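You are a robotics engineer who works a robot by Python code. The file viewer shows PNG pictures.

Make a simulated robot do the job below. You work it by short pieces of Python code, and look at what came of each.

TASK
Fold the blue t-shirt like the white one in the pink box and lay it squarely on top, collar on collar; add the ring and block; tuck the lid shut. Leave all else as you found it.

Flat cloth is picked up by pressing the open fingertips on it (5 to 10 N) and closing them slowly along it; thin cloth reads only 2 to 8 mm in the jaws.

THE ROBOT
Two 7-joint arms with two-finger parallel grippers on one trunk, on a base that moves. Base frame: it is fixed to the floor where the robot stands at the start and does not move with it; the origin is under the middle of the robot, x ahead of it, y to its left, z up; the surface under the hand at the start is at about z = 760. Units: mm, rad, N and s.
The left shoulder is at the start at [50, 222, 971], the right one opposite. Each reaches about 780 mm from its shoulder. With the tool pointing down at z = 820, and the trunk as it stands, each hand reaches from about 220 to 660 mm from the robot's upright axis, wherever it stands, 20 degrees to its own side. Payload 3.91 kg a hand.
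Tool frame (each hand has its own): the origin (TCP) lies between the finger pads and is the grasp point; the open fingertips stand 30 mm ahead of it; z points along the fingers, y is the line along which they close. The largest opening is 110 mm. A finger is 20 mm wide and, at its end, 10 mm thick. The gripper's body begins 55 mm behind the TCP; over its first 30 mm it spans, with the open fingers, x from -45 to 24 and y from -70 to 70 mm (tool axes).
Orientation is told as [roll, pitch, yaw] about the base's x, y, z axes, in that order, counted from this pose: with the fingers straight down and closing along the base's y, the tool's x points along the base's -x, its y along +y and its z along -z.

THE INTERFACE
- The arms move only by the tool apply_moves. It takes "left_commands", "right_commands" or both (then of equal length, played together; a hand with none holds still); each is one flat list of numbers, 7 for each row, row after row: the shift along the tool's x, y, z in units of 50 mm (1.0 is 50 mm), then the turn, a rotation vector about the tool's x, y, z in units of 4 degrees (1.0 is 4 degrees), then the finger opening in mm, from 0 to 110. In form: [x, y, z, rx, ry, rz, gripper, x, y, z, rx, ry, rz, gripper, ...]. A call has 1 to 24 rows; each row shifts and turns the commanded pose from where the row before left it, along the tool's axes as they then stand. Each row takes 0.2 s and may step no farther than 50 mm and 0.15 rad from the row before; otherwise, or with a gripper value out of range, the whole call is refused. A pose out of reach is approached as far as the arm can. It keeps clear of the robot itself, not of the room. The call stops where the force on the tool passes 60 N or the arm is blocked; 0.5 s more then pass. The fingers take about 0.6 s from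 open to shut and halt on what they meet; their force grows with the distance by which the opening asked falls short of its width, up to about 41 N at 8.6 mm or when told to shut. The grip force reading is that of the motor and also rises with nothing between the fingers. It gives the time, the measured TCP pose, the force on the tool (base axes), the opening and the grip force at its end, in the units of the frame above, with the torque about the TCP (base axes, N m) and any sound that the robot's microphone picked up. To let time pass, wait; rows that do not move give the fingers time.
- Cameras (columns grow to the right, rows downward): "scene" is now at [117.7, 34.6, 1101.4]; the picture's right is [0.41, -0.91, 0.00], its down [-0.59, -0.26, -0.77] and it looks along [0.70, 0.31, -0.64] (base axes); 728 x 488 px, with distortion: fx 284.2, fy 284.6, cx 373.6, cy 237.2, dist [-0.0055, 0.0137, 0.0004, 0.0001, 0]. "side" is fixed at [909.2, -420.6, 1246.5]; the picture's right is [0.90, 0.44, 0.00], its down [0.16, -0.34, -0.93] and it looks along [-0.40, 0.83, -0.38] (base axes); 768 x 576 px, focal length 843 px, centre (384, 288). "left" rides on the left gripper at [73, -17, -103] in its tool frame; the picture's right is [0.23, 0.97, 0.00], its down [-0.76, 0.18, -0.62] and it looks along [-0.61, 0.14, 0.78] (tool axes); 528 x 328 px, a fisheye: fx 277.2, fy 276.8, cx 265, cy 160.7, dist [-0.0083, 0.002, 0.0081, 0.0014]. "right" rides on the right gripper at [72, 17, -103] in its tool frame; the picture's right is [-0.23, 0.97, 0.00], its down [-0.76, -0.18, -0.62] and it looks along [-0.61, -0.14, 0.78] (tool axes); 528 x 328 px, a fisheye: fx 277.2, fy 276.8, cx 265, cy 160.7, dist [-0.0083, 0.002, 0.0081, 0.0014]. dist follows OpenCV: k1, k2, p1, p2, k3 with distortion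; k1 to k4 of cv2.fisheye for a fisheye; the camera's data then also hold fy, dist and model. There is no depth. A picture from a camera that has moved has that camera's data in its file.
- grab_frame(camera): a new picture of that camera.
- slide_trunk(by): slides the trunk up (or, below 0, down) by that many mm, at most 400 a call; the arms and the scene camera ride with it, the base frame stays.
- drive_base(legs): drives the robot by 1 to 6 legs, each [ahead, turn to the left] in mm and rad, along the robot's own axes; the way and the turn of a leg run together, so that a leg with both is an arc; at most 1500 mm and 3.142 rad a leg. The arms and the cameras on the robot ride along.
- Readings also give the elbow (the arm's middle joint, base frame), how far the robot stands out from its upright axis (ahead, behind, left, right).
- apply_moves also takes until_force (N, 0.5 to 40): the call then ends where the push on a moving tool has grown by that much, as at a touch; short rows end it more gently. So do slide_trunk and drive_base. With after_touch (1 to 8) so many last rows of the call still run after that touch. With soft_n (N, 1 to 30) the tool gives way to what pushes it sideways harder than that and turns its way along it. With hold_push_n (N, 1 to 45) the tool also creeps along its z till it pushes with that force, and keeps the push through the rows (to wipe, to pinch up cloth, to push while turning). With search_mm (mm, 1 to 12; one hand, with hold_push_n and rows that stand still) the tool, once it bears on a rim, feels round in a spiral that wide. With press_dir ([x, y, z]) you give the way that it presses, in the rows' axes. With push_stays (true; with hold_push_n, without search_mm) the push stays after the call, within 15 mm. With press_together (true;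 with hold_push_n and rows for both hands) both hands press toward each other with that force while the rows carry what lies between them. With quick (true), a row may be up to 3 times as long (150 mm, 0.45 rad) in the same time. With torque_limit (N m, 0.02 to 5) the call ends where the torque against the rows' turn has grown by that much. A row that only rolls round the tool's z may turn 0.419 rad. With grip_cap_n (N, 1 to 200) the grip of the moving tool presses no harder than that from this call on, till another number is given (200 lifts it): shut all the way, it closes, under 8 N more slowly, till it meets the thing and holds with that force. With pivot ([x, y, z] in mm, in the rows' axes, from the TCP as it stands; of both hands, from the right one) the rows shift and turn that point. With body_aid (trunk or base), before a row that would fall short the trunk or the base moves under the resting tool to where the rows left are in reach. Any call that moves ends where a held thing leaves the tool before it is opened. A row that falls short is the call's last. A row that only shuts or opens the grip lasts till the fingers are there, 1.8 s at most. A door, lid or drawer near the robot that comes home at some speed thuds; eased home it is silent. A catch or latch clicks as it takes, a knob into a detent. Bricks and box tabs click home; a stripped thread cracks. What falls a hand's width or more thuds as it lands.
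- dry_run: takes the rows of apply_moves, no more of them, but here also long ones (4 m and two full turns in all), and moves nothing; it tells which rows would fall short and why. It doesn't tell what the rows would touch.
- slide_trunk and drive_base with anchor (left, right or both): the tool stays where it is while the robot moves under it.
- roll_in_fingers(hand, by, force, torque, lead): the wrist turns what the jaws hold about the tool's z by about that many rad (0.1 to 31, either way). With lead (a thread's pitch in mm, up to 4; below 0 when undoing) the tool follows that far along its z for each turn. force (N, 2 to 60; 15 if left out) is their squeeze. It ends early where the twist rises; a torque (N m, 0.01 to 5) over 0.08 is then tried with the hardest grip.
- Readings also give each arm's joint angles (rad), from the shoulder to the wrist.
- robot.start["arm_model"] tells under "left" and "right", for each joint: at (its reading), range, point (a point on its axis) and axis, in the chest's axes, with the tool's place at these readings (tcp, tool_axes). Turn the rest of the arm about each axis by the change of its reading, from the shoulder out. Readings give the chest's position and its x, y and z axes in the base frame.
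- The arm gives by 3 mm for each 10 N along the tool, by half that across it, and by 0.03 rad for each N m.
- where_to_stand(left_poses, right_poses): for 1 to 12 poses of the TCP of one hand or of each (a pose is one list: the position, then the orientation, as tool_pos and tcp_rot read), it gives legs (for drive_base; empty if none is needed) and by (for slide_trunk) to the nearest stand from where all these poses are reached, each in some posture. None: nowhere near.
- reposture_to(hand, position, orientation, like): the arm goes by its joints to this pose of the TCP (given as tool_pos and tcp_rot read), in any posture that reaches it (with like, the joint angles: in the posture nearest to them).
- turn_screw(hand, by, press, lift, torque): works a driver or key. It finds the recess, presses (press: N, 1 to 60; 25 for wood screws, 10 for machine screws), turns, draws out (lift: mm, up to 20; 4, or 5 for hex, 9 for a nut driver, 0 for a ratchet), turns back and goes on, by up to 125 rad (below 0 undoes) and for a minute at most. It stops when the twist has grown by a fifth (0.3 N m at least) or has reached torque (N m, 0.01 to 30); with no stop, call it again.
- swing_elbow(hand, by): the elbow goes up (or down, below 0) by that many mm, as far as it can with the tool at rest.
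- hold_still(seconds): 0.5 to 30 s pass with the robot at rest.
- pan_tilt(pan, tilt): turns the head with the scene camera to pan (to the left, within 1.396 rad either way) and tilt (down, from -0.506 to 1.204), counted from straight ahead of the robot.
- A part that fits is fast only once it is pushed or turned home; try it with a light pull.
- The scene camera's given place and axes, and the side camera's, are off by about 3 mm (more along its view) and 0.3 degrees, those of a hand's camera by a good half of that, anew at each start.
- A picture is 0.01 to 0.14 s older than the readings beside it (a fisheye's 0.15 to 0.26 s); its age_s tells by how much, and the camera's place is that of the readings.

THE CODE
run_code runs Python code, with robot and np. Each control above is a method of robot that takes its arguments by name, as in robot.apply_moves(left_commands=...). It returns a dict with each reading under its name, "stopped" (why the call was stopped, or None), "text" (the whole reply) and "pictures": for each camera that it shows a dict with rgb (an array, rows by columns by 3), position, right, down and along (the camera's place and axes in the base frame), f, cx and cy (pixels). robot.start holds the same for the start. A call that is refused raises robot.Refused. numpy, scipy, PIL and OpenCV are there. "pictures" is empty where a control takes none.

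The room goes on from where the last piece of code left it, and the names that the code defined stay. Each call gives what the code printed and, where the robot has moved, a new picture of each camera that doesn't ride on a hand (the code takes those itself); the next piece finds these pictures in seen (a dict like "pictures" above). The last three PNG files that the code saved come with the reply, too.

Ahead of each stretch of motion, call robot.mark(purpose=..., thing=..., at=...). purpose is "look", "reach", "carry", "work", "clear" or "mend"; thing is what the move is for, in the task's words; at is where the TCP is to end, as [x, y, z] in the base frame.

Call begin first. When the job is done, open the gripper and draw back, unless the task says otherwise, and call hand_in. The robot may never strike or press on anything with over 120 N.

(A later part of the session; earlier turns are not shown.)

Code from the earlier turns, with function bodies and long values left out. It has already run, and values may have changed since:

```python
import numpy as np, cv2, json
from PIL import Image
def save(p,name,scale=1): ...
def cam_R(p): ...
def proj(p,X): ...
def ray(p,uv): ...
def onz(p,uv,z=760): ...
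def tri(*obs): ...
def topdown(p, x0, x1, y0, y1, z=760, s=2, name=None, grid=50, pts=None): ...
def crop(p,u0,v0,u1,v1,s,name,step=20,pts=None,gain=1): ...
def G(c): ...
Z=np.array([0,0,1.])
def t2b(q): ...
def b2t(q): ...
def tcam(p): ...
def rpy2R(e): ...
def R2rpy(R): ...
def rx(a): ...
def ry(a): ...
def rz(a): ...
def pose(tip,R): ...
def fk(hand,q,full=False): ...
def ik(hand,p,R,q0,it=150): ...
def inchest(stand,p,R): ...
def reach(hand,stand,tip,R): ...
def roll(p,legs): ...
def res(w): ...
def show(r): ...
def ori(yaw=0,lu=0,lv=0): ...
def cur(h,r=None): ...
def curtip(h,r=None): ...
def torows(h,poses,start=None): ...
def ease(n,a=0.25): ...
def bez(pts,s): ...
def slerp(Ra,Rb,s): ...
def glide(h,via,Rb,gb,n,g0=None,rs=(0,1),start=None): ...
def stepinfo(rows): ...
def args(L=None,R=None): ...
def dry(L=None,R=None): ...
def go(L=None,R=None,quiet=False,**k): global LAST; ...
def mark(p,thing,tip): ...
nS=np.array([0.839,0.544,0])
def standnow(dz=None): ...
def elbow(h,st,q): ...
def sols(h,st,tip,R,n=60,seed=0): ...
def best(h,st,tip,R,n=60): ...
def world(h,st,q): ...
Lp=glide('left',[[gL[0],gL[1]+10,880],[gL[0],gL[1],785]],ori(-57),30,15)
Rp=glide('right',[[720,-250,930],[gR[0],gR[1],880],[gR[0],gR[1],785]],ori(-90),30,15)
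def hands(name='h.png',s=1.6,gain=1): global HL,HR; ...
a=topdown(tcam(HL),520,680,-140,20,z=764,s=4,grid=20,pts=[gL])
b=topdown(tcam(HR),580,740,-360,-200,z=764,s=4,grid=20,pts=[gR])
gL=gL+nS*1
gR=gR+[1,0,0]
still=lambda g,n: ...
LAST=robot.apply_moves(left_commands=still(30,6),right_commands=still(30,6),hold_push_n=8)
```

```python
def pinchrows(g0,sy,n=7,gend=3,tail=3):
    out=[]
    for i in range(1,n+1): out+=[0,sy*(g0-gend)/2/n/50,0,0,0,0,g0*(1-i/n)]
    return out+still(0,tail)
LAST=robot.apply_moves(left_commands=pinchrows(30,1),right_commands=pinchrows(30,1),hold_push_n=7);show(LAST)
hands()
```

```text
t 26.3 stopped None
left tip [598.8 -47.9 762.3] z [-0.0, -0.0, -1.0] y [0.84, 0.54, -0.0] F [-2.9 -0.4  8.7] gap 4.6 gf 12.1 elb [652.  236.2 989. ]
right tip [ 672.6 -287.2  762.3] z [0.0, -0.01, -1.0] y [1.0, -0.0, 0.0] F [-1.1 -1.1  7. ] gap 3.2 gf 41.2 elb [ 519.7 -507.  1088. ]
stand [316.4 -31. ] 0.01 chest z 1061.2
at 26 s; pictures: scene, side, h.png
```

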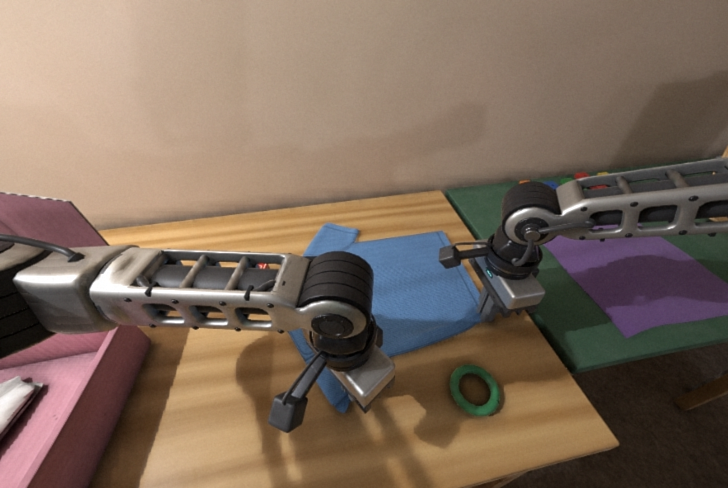

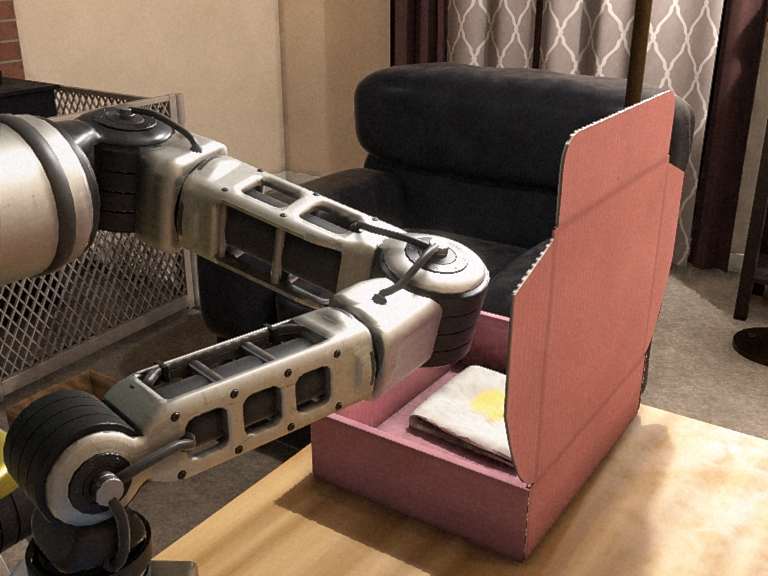

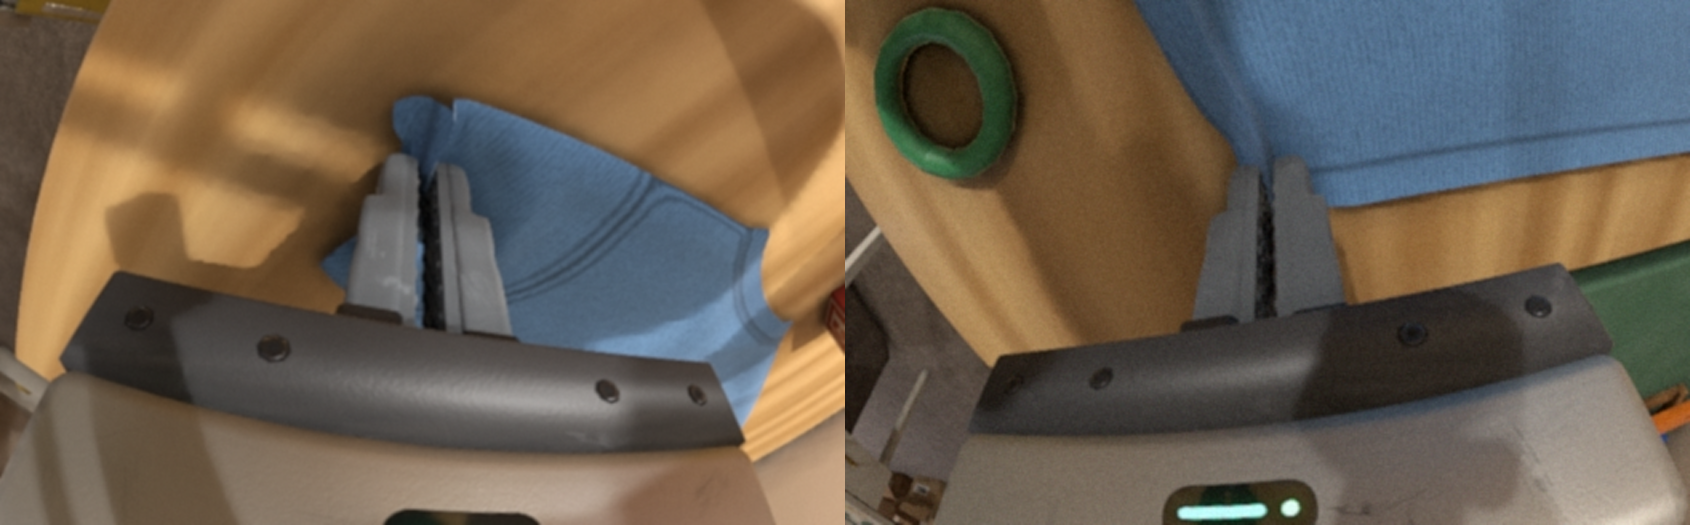

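```python
def arcpt(t0,A,e,th,k=0.85,hend=12,allow=4):
    t0=np.array(t0,float);A=np.array([A[0],A[1],t0[2]]);e=np.array([e[0],e[1],0.]);e/=np.linalg.norm(e)
    foot=A+e*((t0-A)@e);n=foot-t0;d=np.linalg.norm(n);n/=d
    return foot-n*d*np.cos(th)+Z*k*d*np.sin(th)+th/np.pi*(hend*Z-allow*n)
A1,e1=[699,40],[12,-344]
t0L,t0R=curtip('left'),curtip('right')
def near(th):
    s=th/np.pi
    return ((arcpt(t0L,A1,e1,th,0.82,13),ori(-57-66*s,-15*s*s,10*s*s),0),(arcpt(t0R,A1,e1,th,0.95,13),ori(-90,-35*s),0))
mark("work","blue t-shirt",near(np.pi)[0][0])
full=[near(np.pi*e) for e in ease(20)]
dry([f[0] for f in full],[f[1] for f in full]);print(near(np.pi)[0][0],near(np.pi)[1][0])
seg=[near(np.pi*0.6*e) for e in ease(13)]
go([f[0] for f in seg],[f[1] for f in seg]);hands()
crop(G('scene'),250,200,560,440,4,'a.png')
```

```text
{'left_commands': (np.float64(21.8), np.float64(0.084)), 'right_commands': (np.float64(8.9), np.float64(0.041))}
every row is in reach
[801.1 -40.8 775.3] [ 744.1 -284.7  775.3]
t 29.3 stopped None
left tip [732.4 -42.3 848.7] z [-0.09, 0.06, -0.99] y [0.99, -0.1, -0.1] F [-0.5 -0.2  1.3] gap 4.4 gf 12.0 elb [ 661.9  217.4 1045. ]
right tip [ 720.4 -285.6  802.4] z [-0.36, 0.0, -0.93] y [0.93, -0.0, -0.36] F [-1.1 -0.2  1.8] gap 3.2 gf 40.9 elb [ 582.6 -455.  1096. ]
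stand [316.4 -31. ] 0.01 chest z 1061.1
at 30 s; pictures: scene, side, h.png, a.png
```

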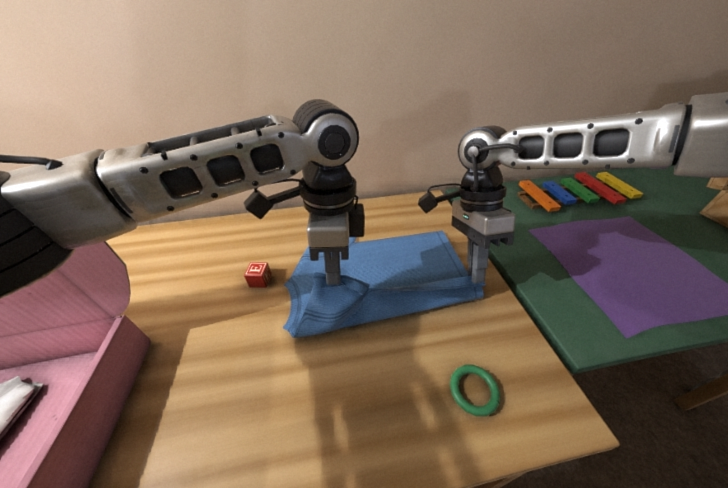

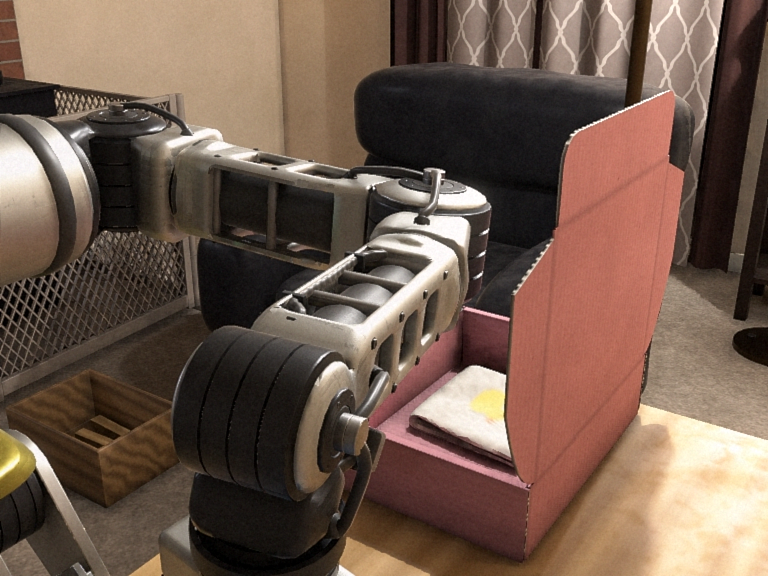

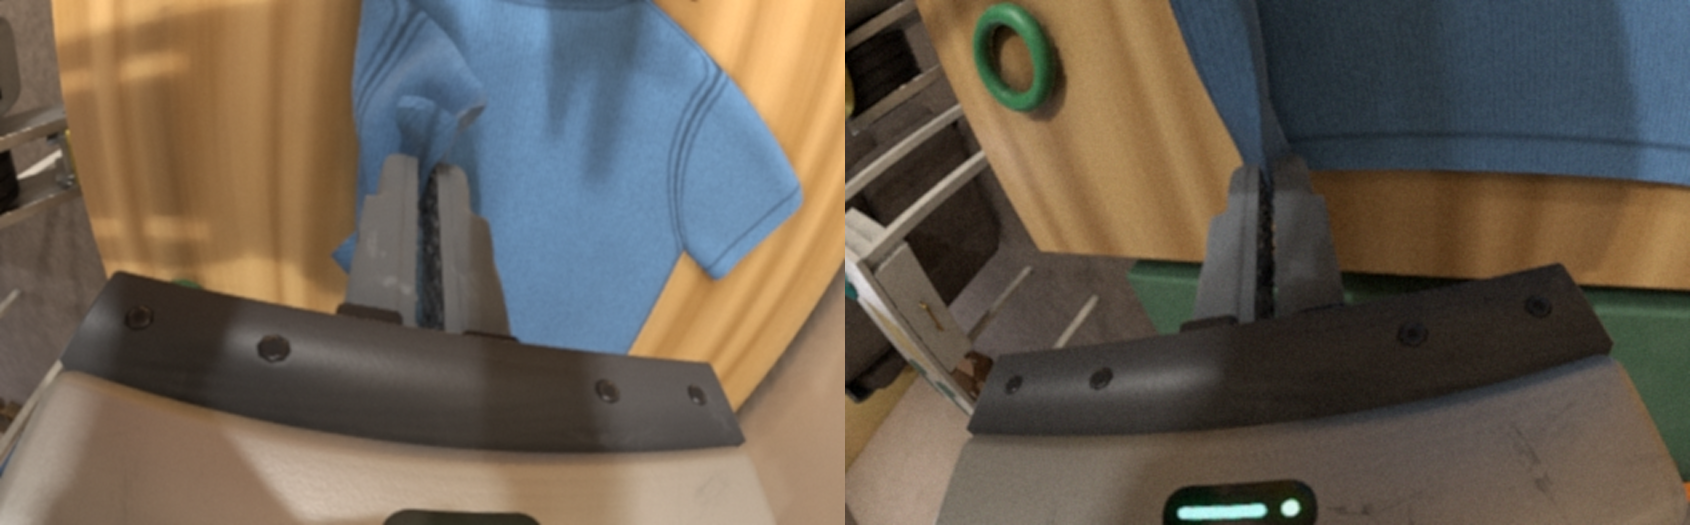

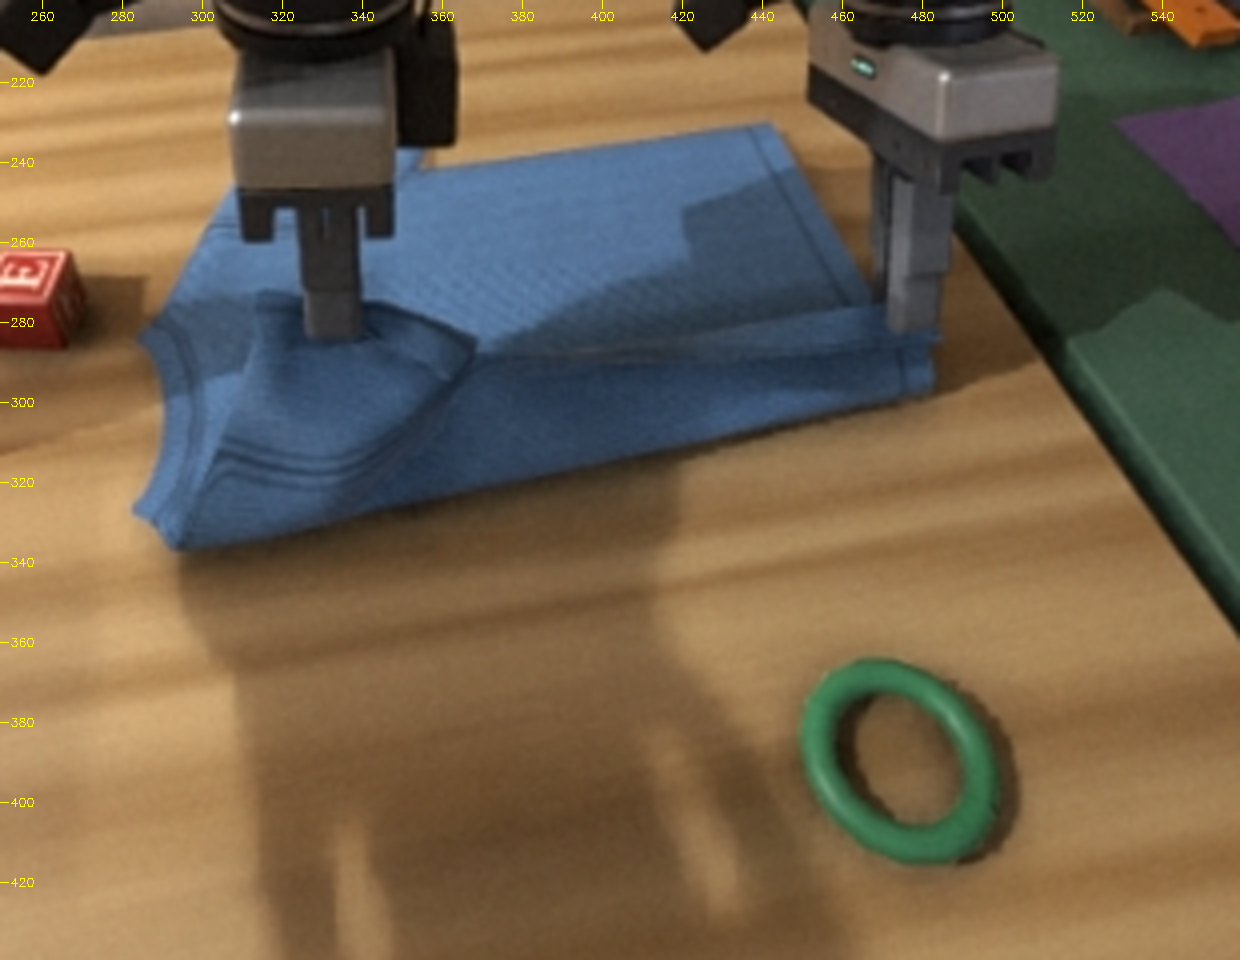

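```python
seg=[near(np.pi*(0.6+0.4*e)) for e in ease(9)]
go([f[0] for f in seg],[f[1] for f in seg]);hands()
def look(name='a.png',z=766,box=(620,1020,-350,120),s=2.6):
    global SC
    SC=G('scene');topdown(tcam(SC),*box,z=z,s=s,grid=25,name=name)
look()
crop(SC,250,200,560,380,4,'b.png')
```

```text
t 32.0 stopped None
left tip [800.2 -41.  774.6] z [-0.26, 0.17, -0.95] y [0.8, -0.52, -0.31] F [0.1 0.2 1.4] gap 4.2 gf 11.3 elb [ 652.3  120.9 1015. ]
right tip [ 743.8 -284.9  775.2] z [-0.57, 0.0, -0.82] y [0.82, -0.0, -0.57] F [-0.2 -2.1  2.1] gap 3.2 gf 41.1 elb [ 625.7 -398.9 1060. ]
stand [316.4 -31. ] 0.01 chest z 1061.2
at 32 s; pictures: scene, side, h.png, a.png, b.png
```

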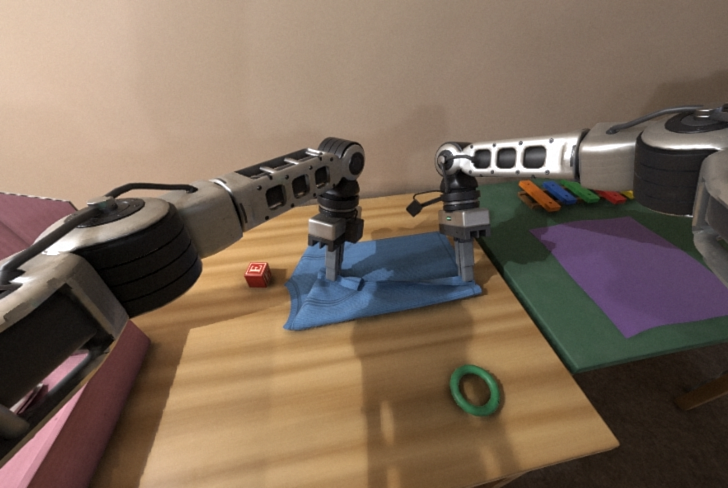

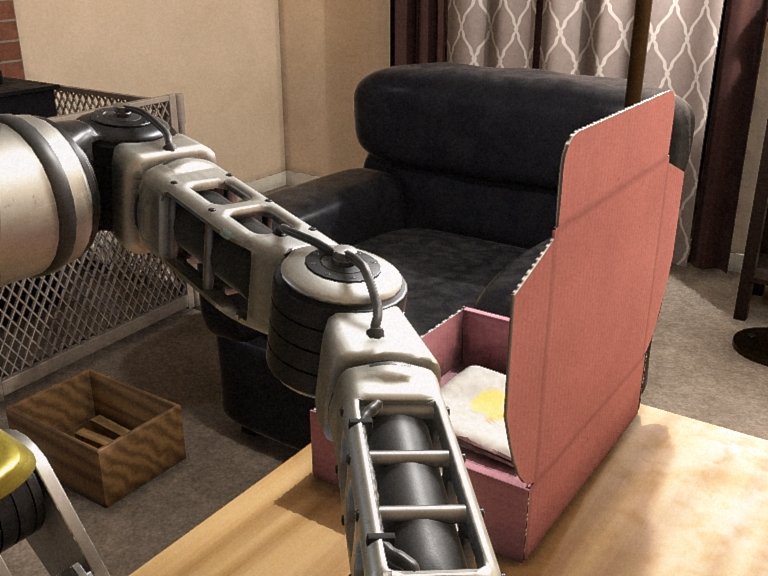

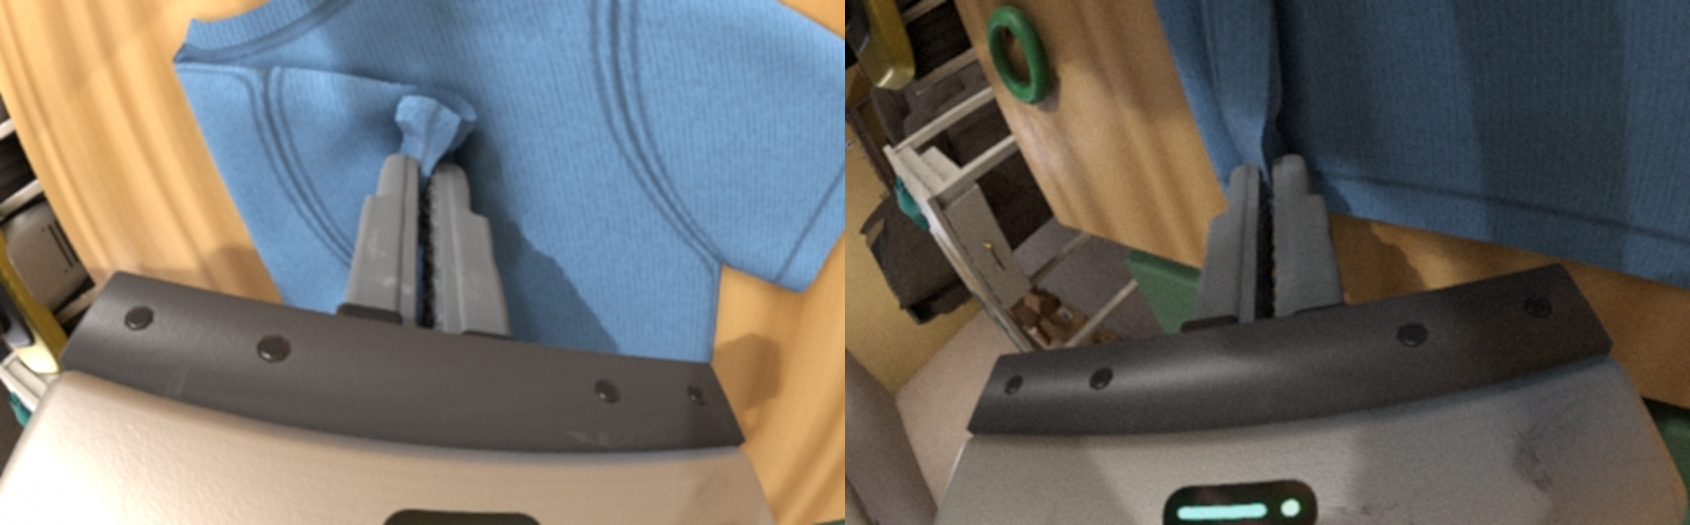

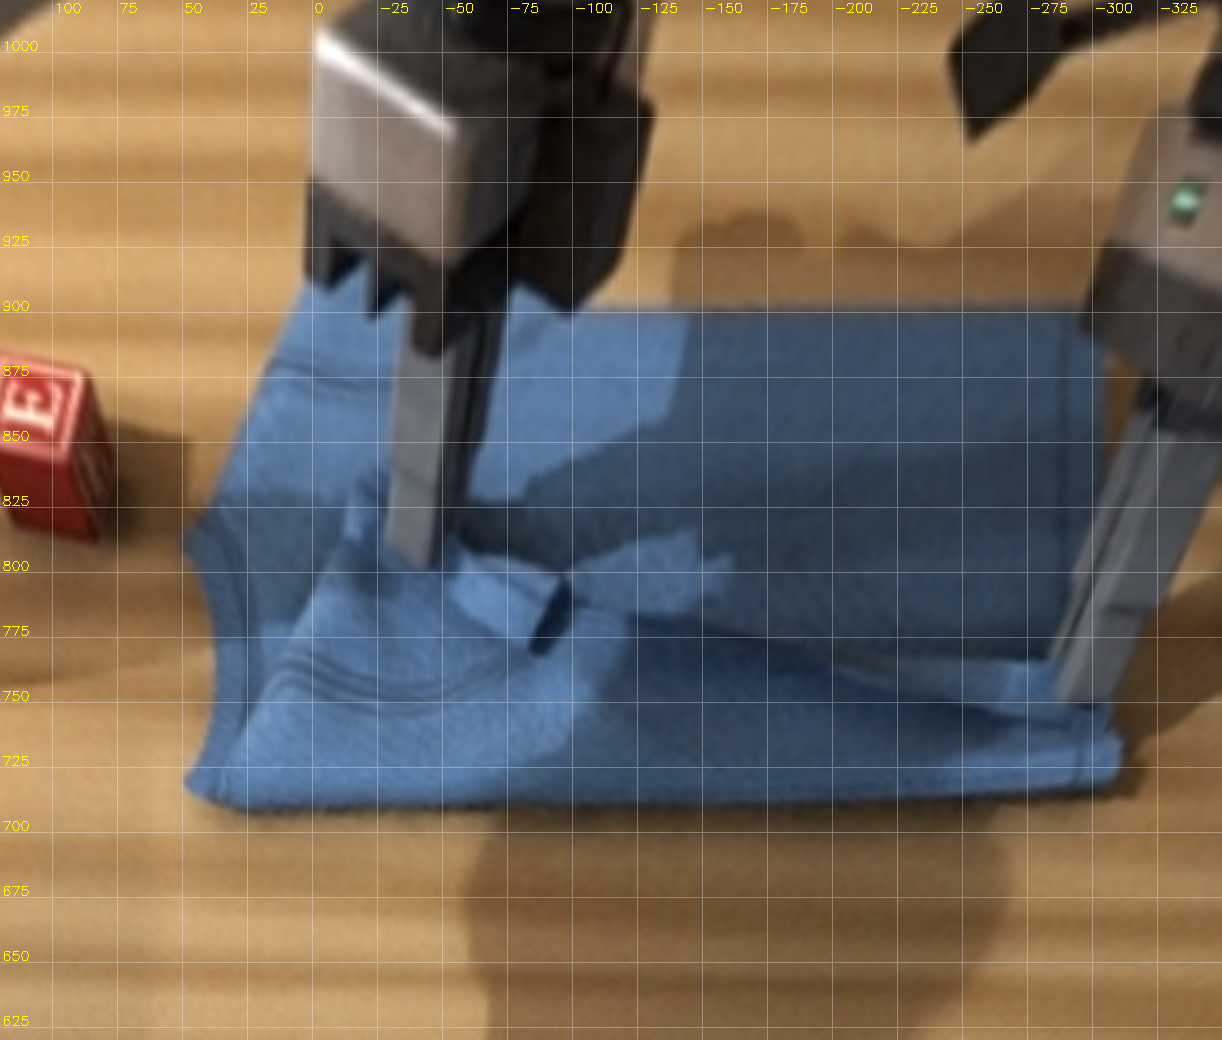

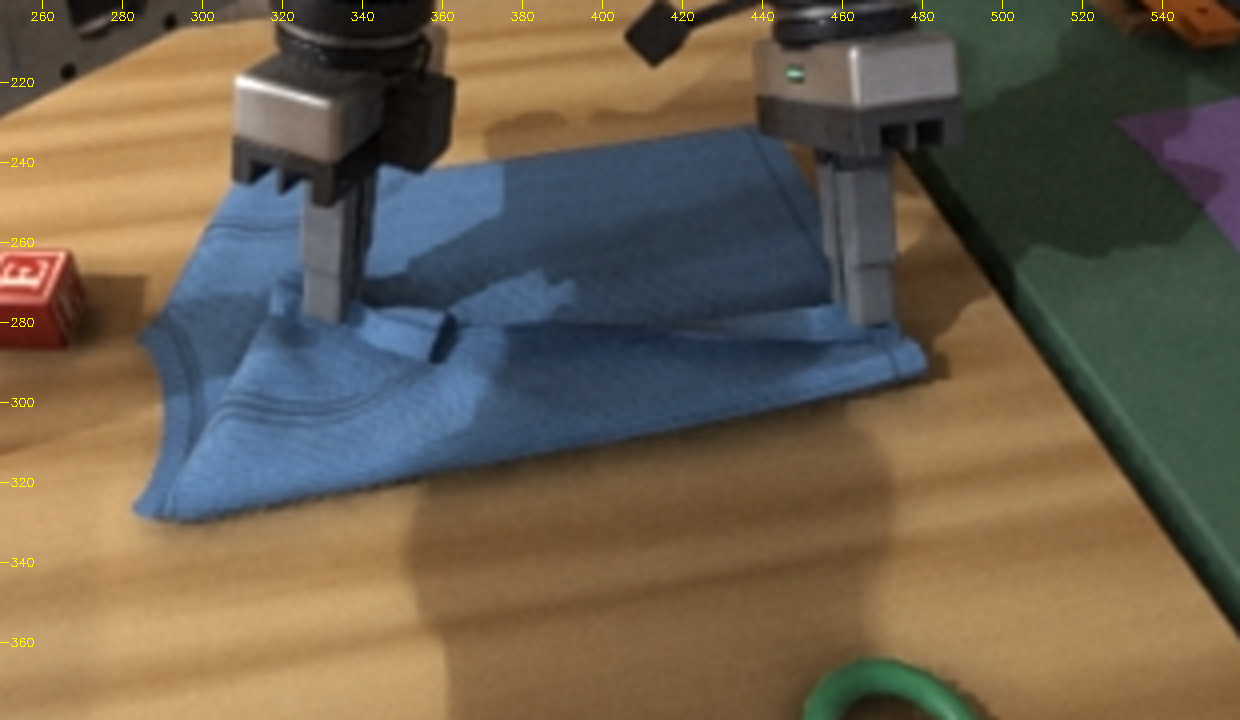

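```python
tL,tR=curtip('left'),curtip('right')
RL=ori(-123,-24,14);RR=ori(-90,-38)
Lp=glide('left',[tL+[-15,0,45],tL+[-50,0,50],tL+[-27,0,2]],RL,0,12,g0=0)
Rp=glide('right',[tR+[-4,0,10],tR+[-12,0,12],tR+[-6,0,2]],RR,0,12,g0=0)
dry(Lp,Rp);go(Lp,Rp);hands();look()
```

```text
{'left_commands': (np.float64(9.9), np.float64(0.019)), 'right_commands': (np.float64(2.3), np.float64(0.006))}
every row is in reach
t 35.0 stopped None
left tip [773.5 -41.5 776.9] z [-0.4, 0.23, -0.89] y [0.74, -0.49, -0.46] F [-0.8  1.9  2.3] gap 4.2 gf 11.0 elb [ 643.3   93.2 1013. ]
right tip [ 738.1 -285.3  777.2] z [-0.62, 0.0, -0.79] y [0.79, 0.0, -0.62] F [-0.4  0.1  1.4] gap 3.2 gf 40.7 elb [ 628.9 -393.4 1056. ]
stand [316.4 -31. ] 0.01 chest z 1061.3
at 35 s; pictures: scene, side, h.png, a.png
```

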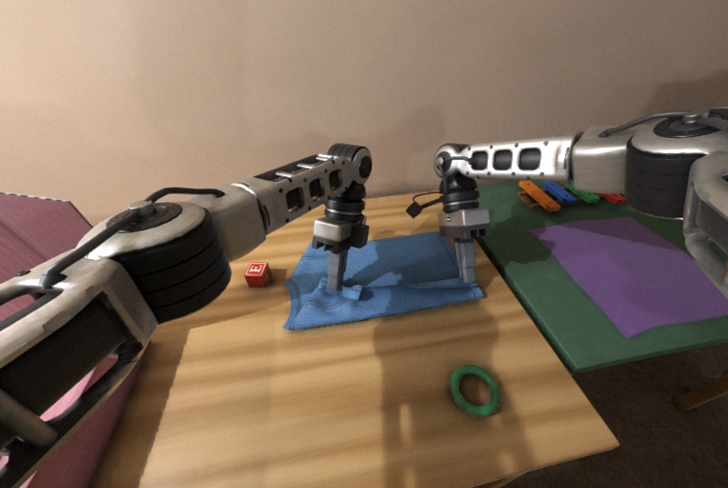

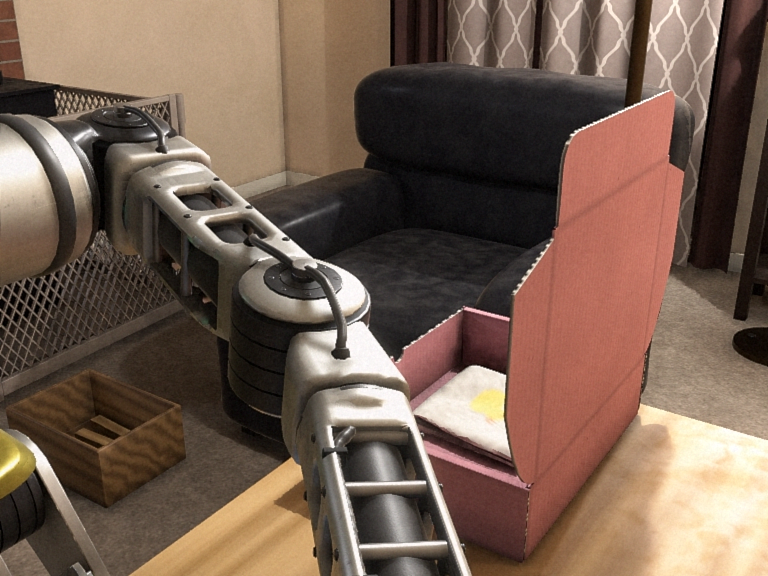

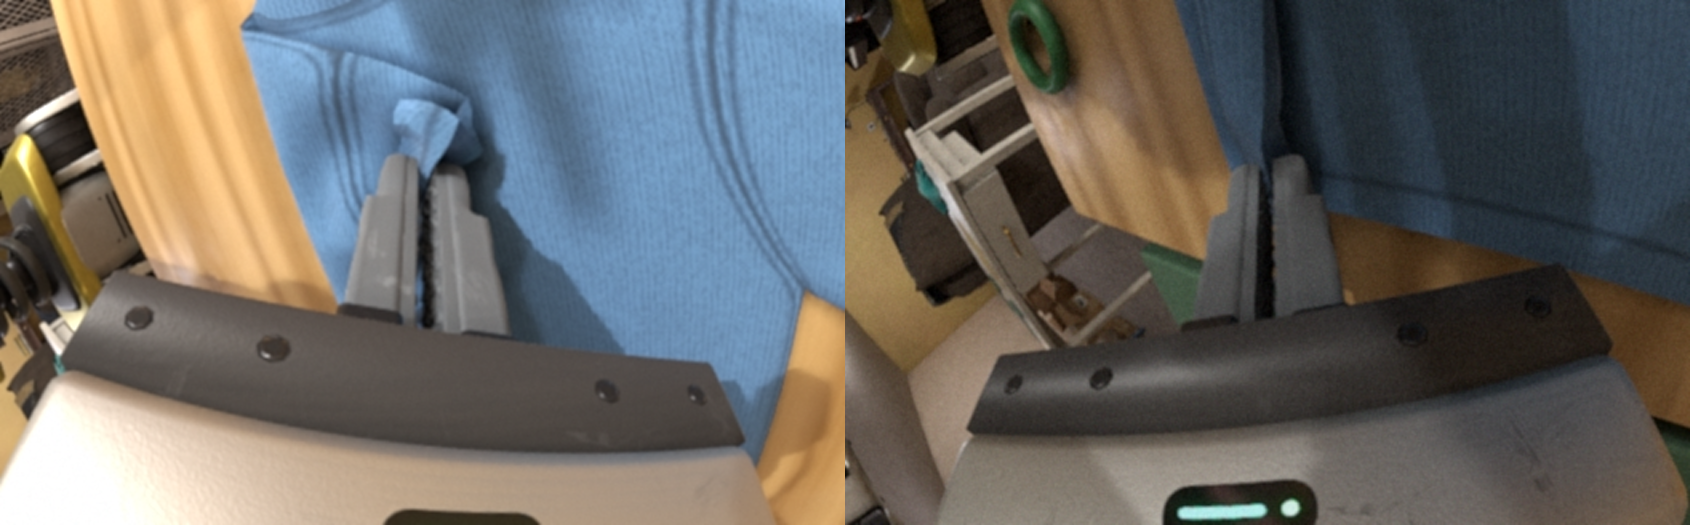

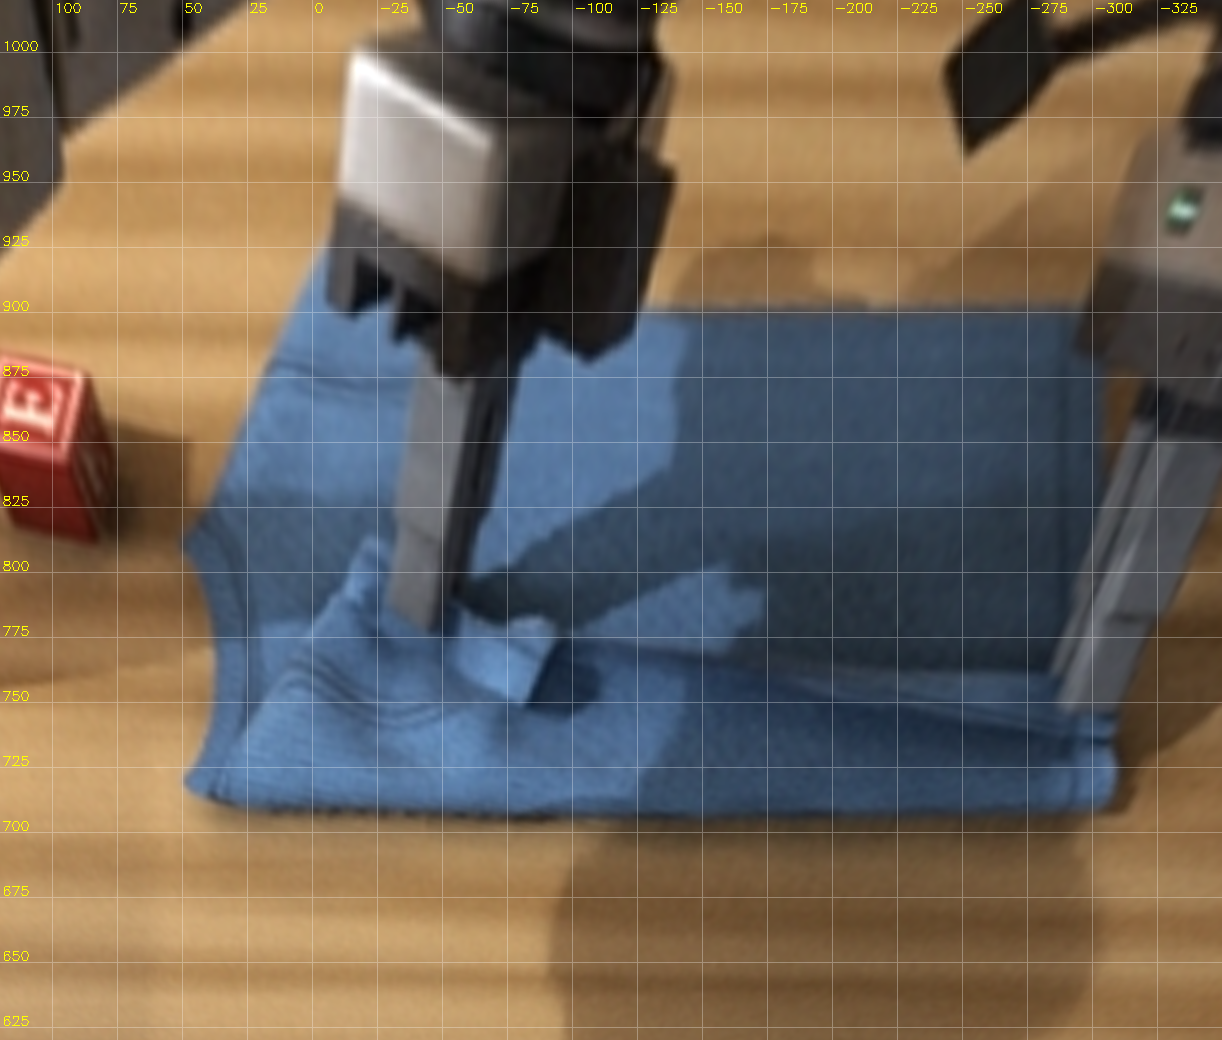

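```python
tL,tR=curtip('left'),curtip('right')
up=glide('left',[[760,-42,835],[695,-44,860]],ori(-100,-12,6),0,9,g0=0)
p,R_,_=up[-1]
dn=glide('left',[[745,-40,850],[778,-38,815],[776,-38,778]],RL,0,11,g0=0,start=(t2b(p)-30*R_[:,2],R_))
Lp=up+dn
hs=np.sin(np.linspace(0,np.pi,21)[1:])
Rp=[(tR+[-12*h,0,14*h],RR,0) for h in hs]
dry(Lp,Rp);go(Lp,Rp);hands();look()
```

```text
{'left_commands': (np.float64(18.6), np.float64(0.069)), 'right_commands': (np.float64(3.0), np.float64(0.006))}
every row is in reach
t 39.4 stopped None
left tip [775.9 -37.8 778. ] z [-0.41, 0.24, -0.88] y [0.74, -0.48, -0.47] F [-1.5  1.3  1.1] gap 4.2 gf 11.0 elb [ 640.4   85.7 1015. ]
right tip [ 738.2 -285.   777.5] z [-0.61, -0.0, -0.79] y [0.79, 0.0, -0.61] F [-0.5 -2.   0.2] gap 3.2 gf 41.1 elb [ 629.  -394.4 1060.1]
stand [316.5 -31. ] 0.01 chest z 1060.8
at 39 s; pictures: scene, side, h.png, a.png
```

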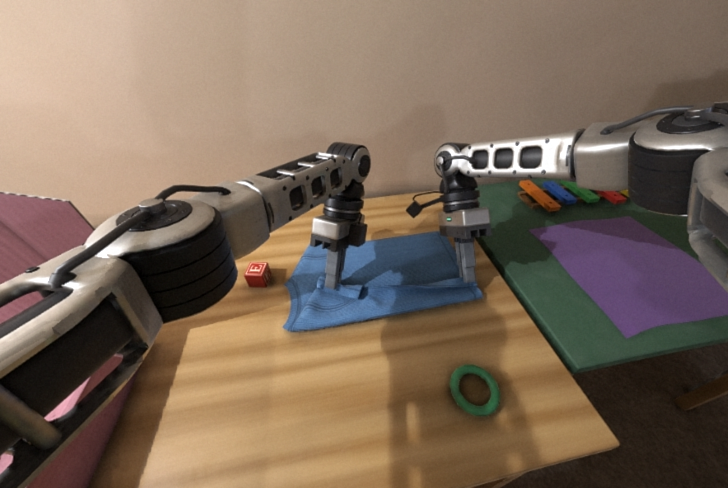

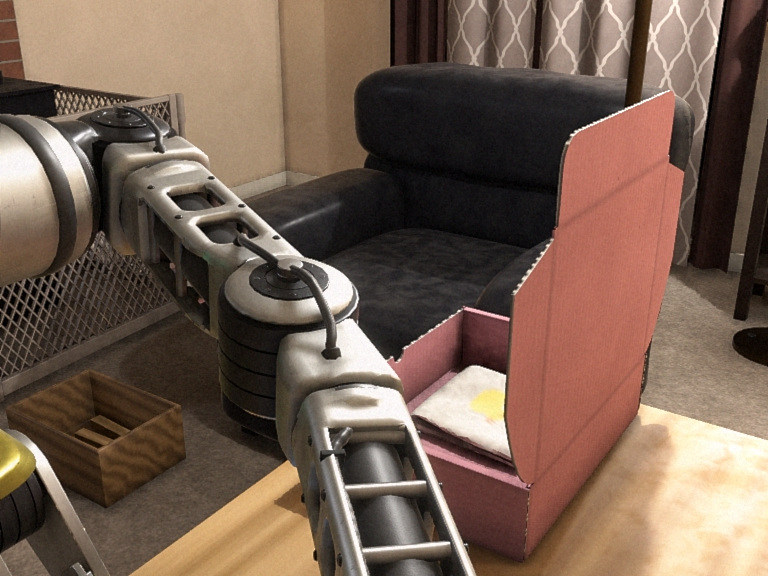

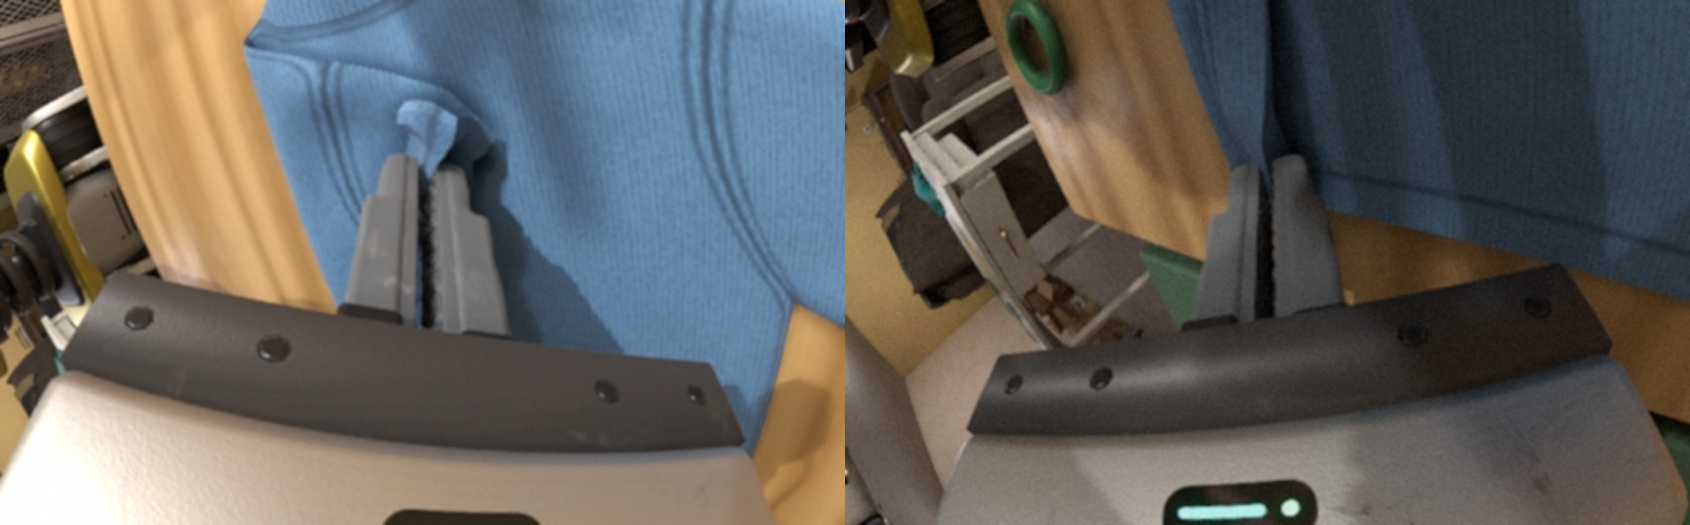

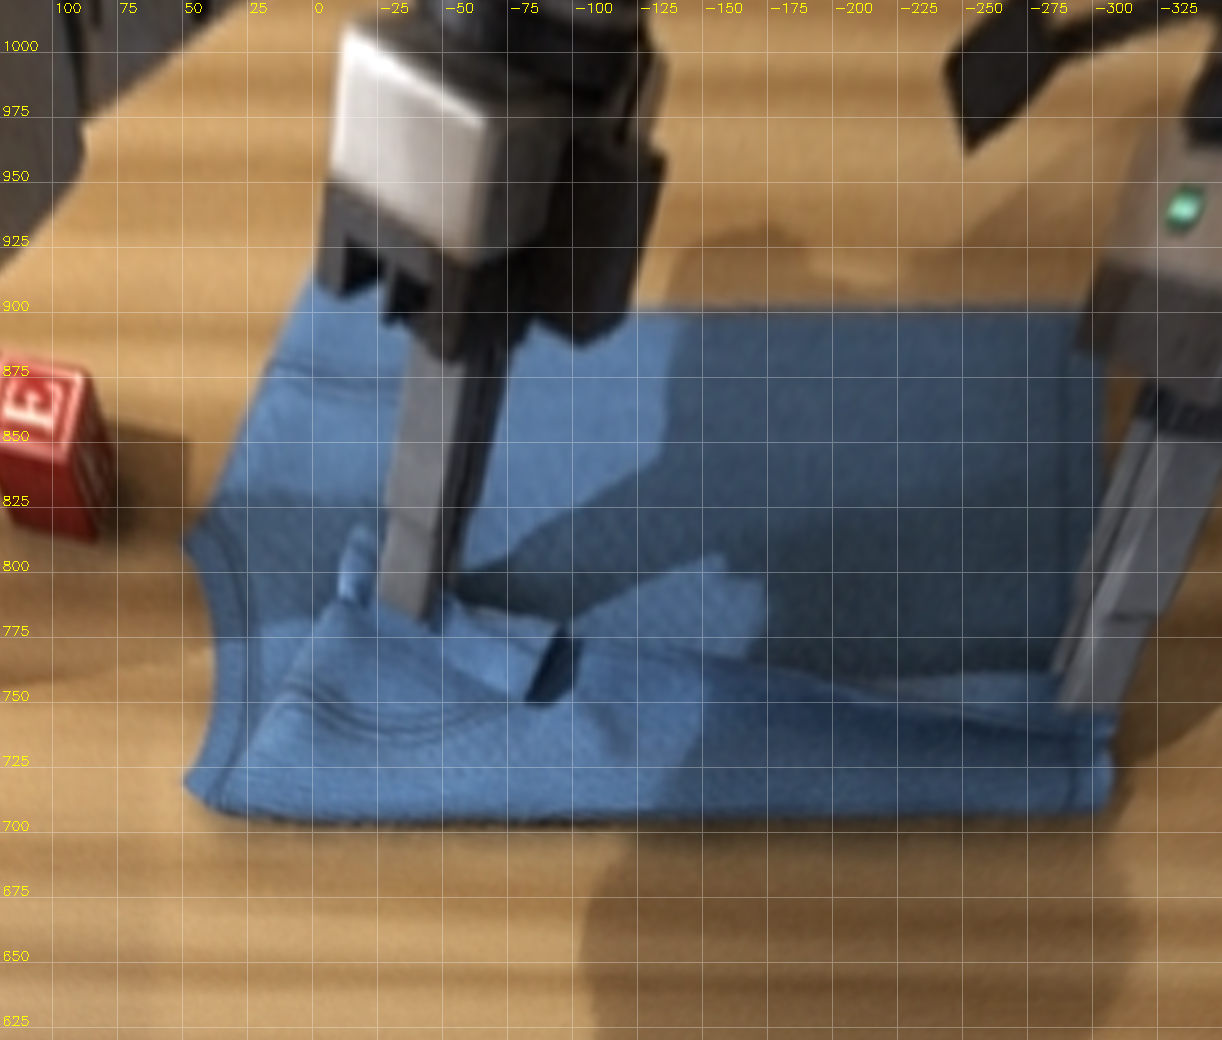

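```python
tL,tR=curtip('left'),curtip('right')
nE=np.array([0.84,-0.54,0])
mark("clear","blue t-shirt",tL+nE*25+[0,0,6])
Lp=glide('left',[tL+nE*22+[0,0,4]],ori(-123,-15,9),30,7,g0=6)
Rp=glide('right',[tR+[20,0,6]],ori(-90,-25),30,7,g0=6)
go(Lp,Rp);hands();look()
```

```text
t 41.1 stopped None
left tip [795.  -49.8 782.2] z [-0.26, 0.15, -0.95] y [0.8, -0.52, -0.3] F [-1.8  1.1  0.6] gap 30.1 gf 0.1 elb [ 654.6  125.3 1026. ]
right tip [ 758.2 -285.4  783.2] z [-0.43, 0.0, -0.9] y [0.9, -0.0, -0.43] F [ 0.3 -0.4  0.6] gap 30.3 gf 0.0 elb [ 614.2 -416.8 1079. ]
stand [316.4 -31. ] 0.01 chest z 1061.6
at 41 s; pictures: scene, side, h.png, a.png
```

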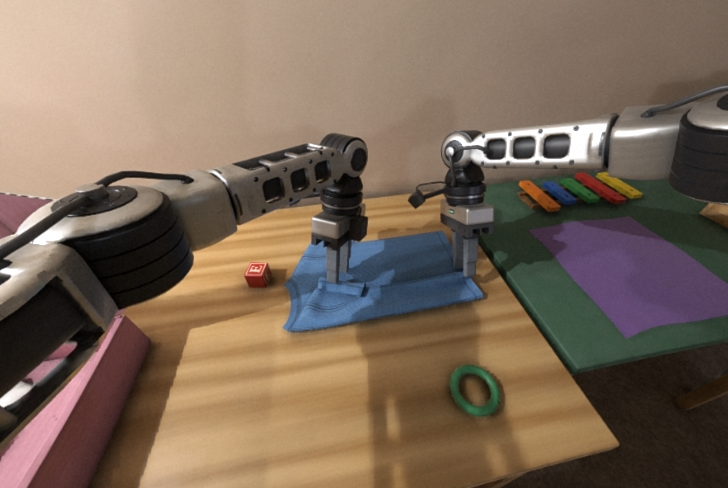

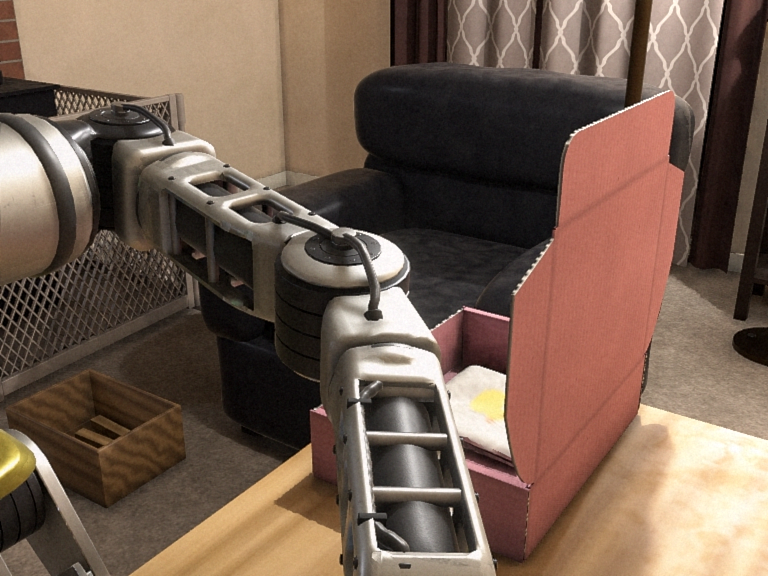

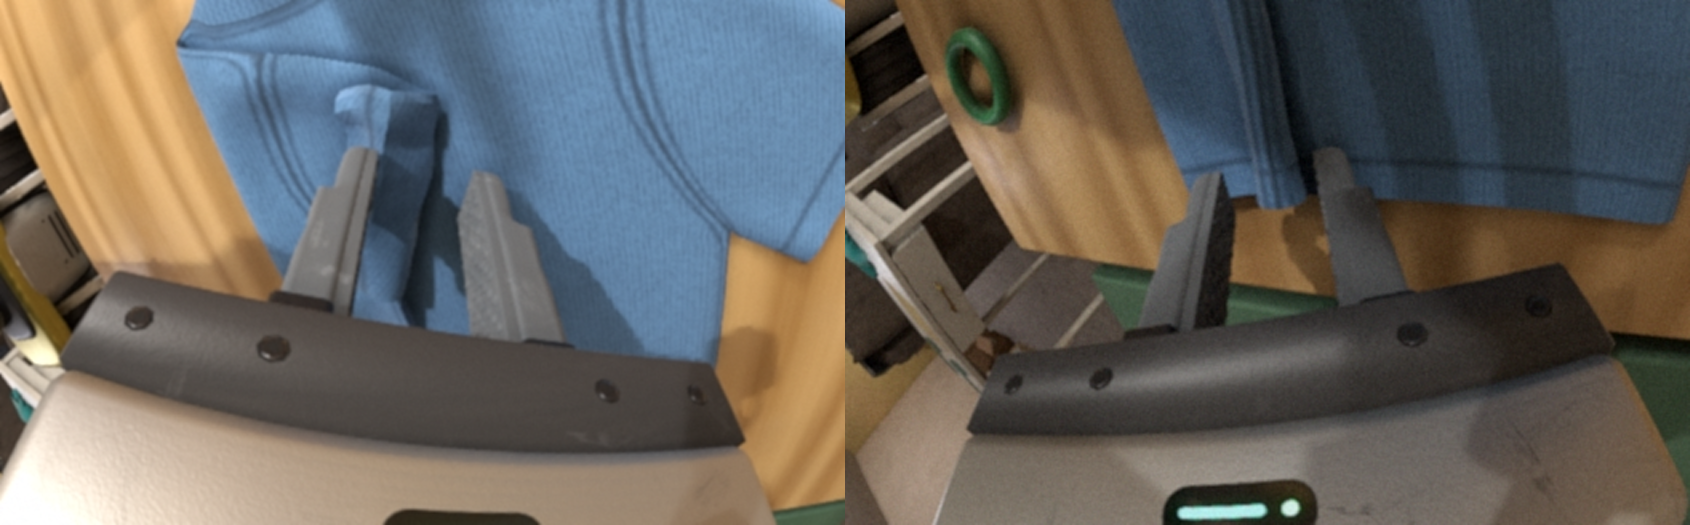

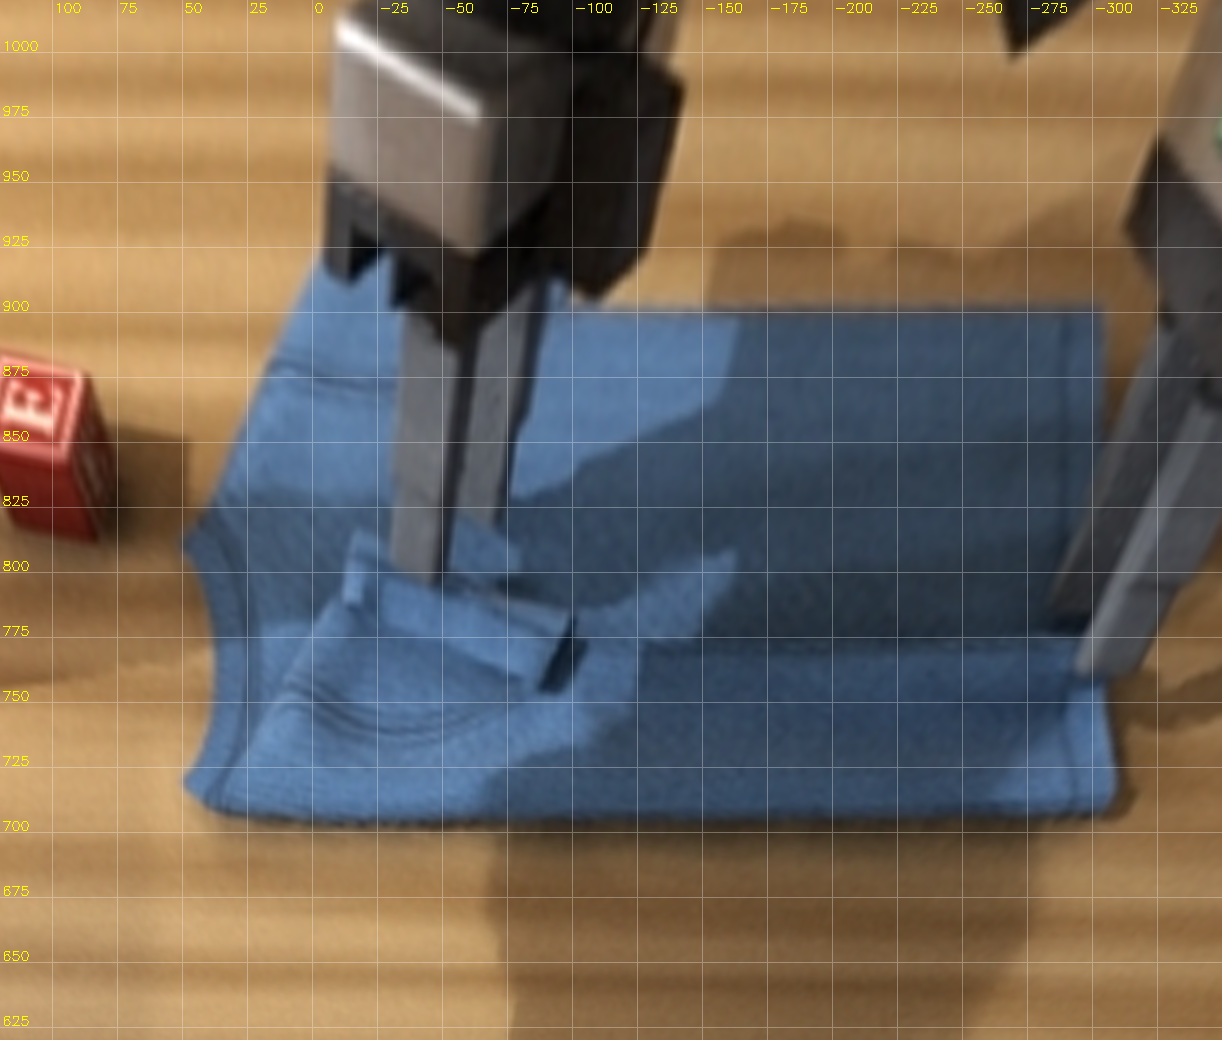

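```python
crop(SC,300,260,390,320,12,'a.png',step=10,gain=1.3)
crop(HL,170,20,330,220,5,'b.png',step=10)
```

```text
at 41 s; pictures: a.png, b.png
```

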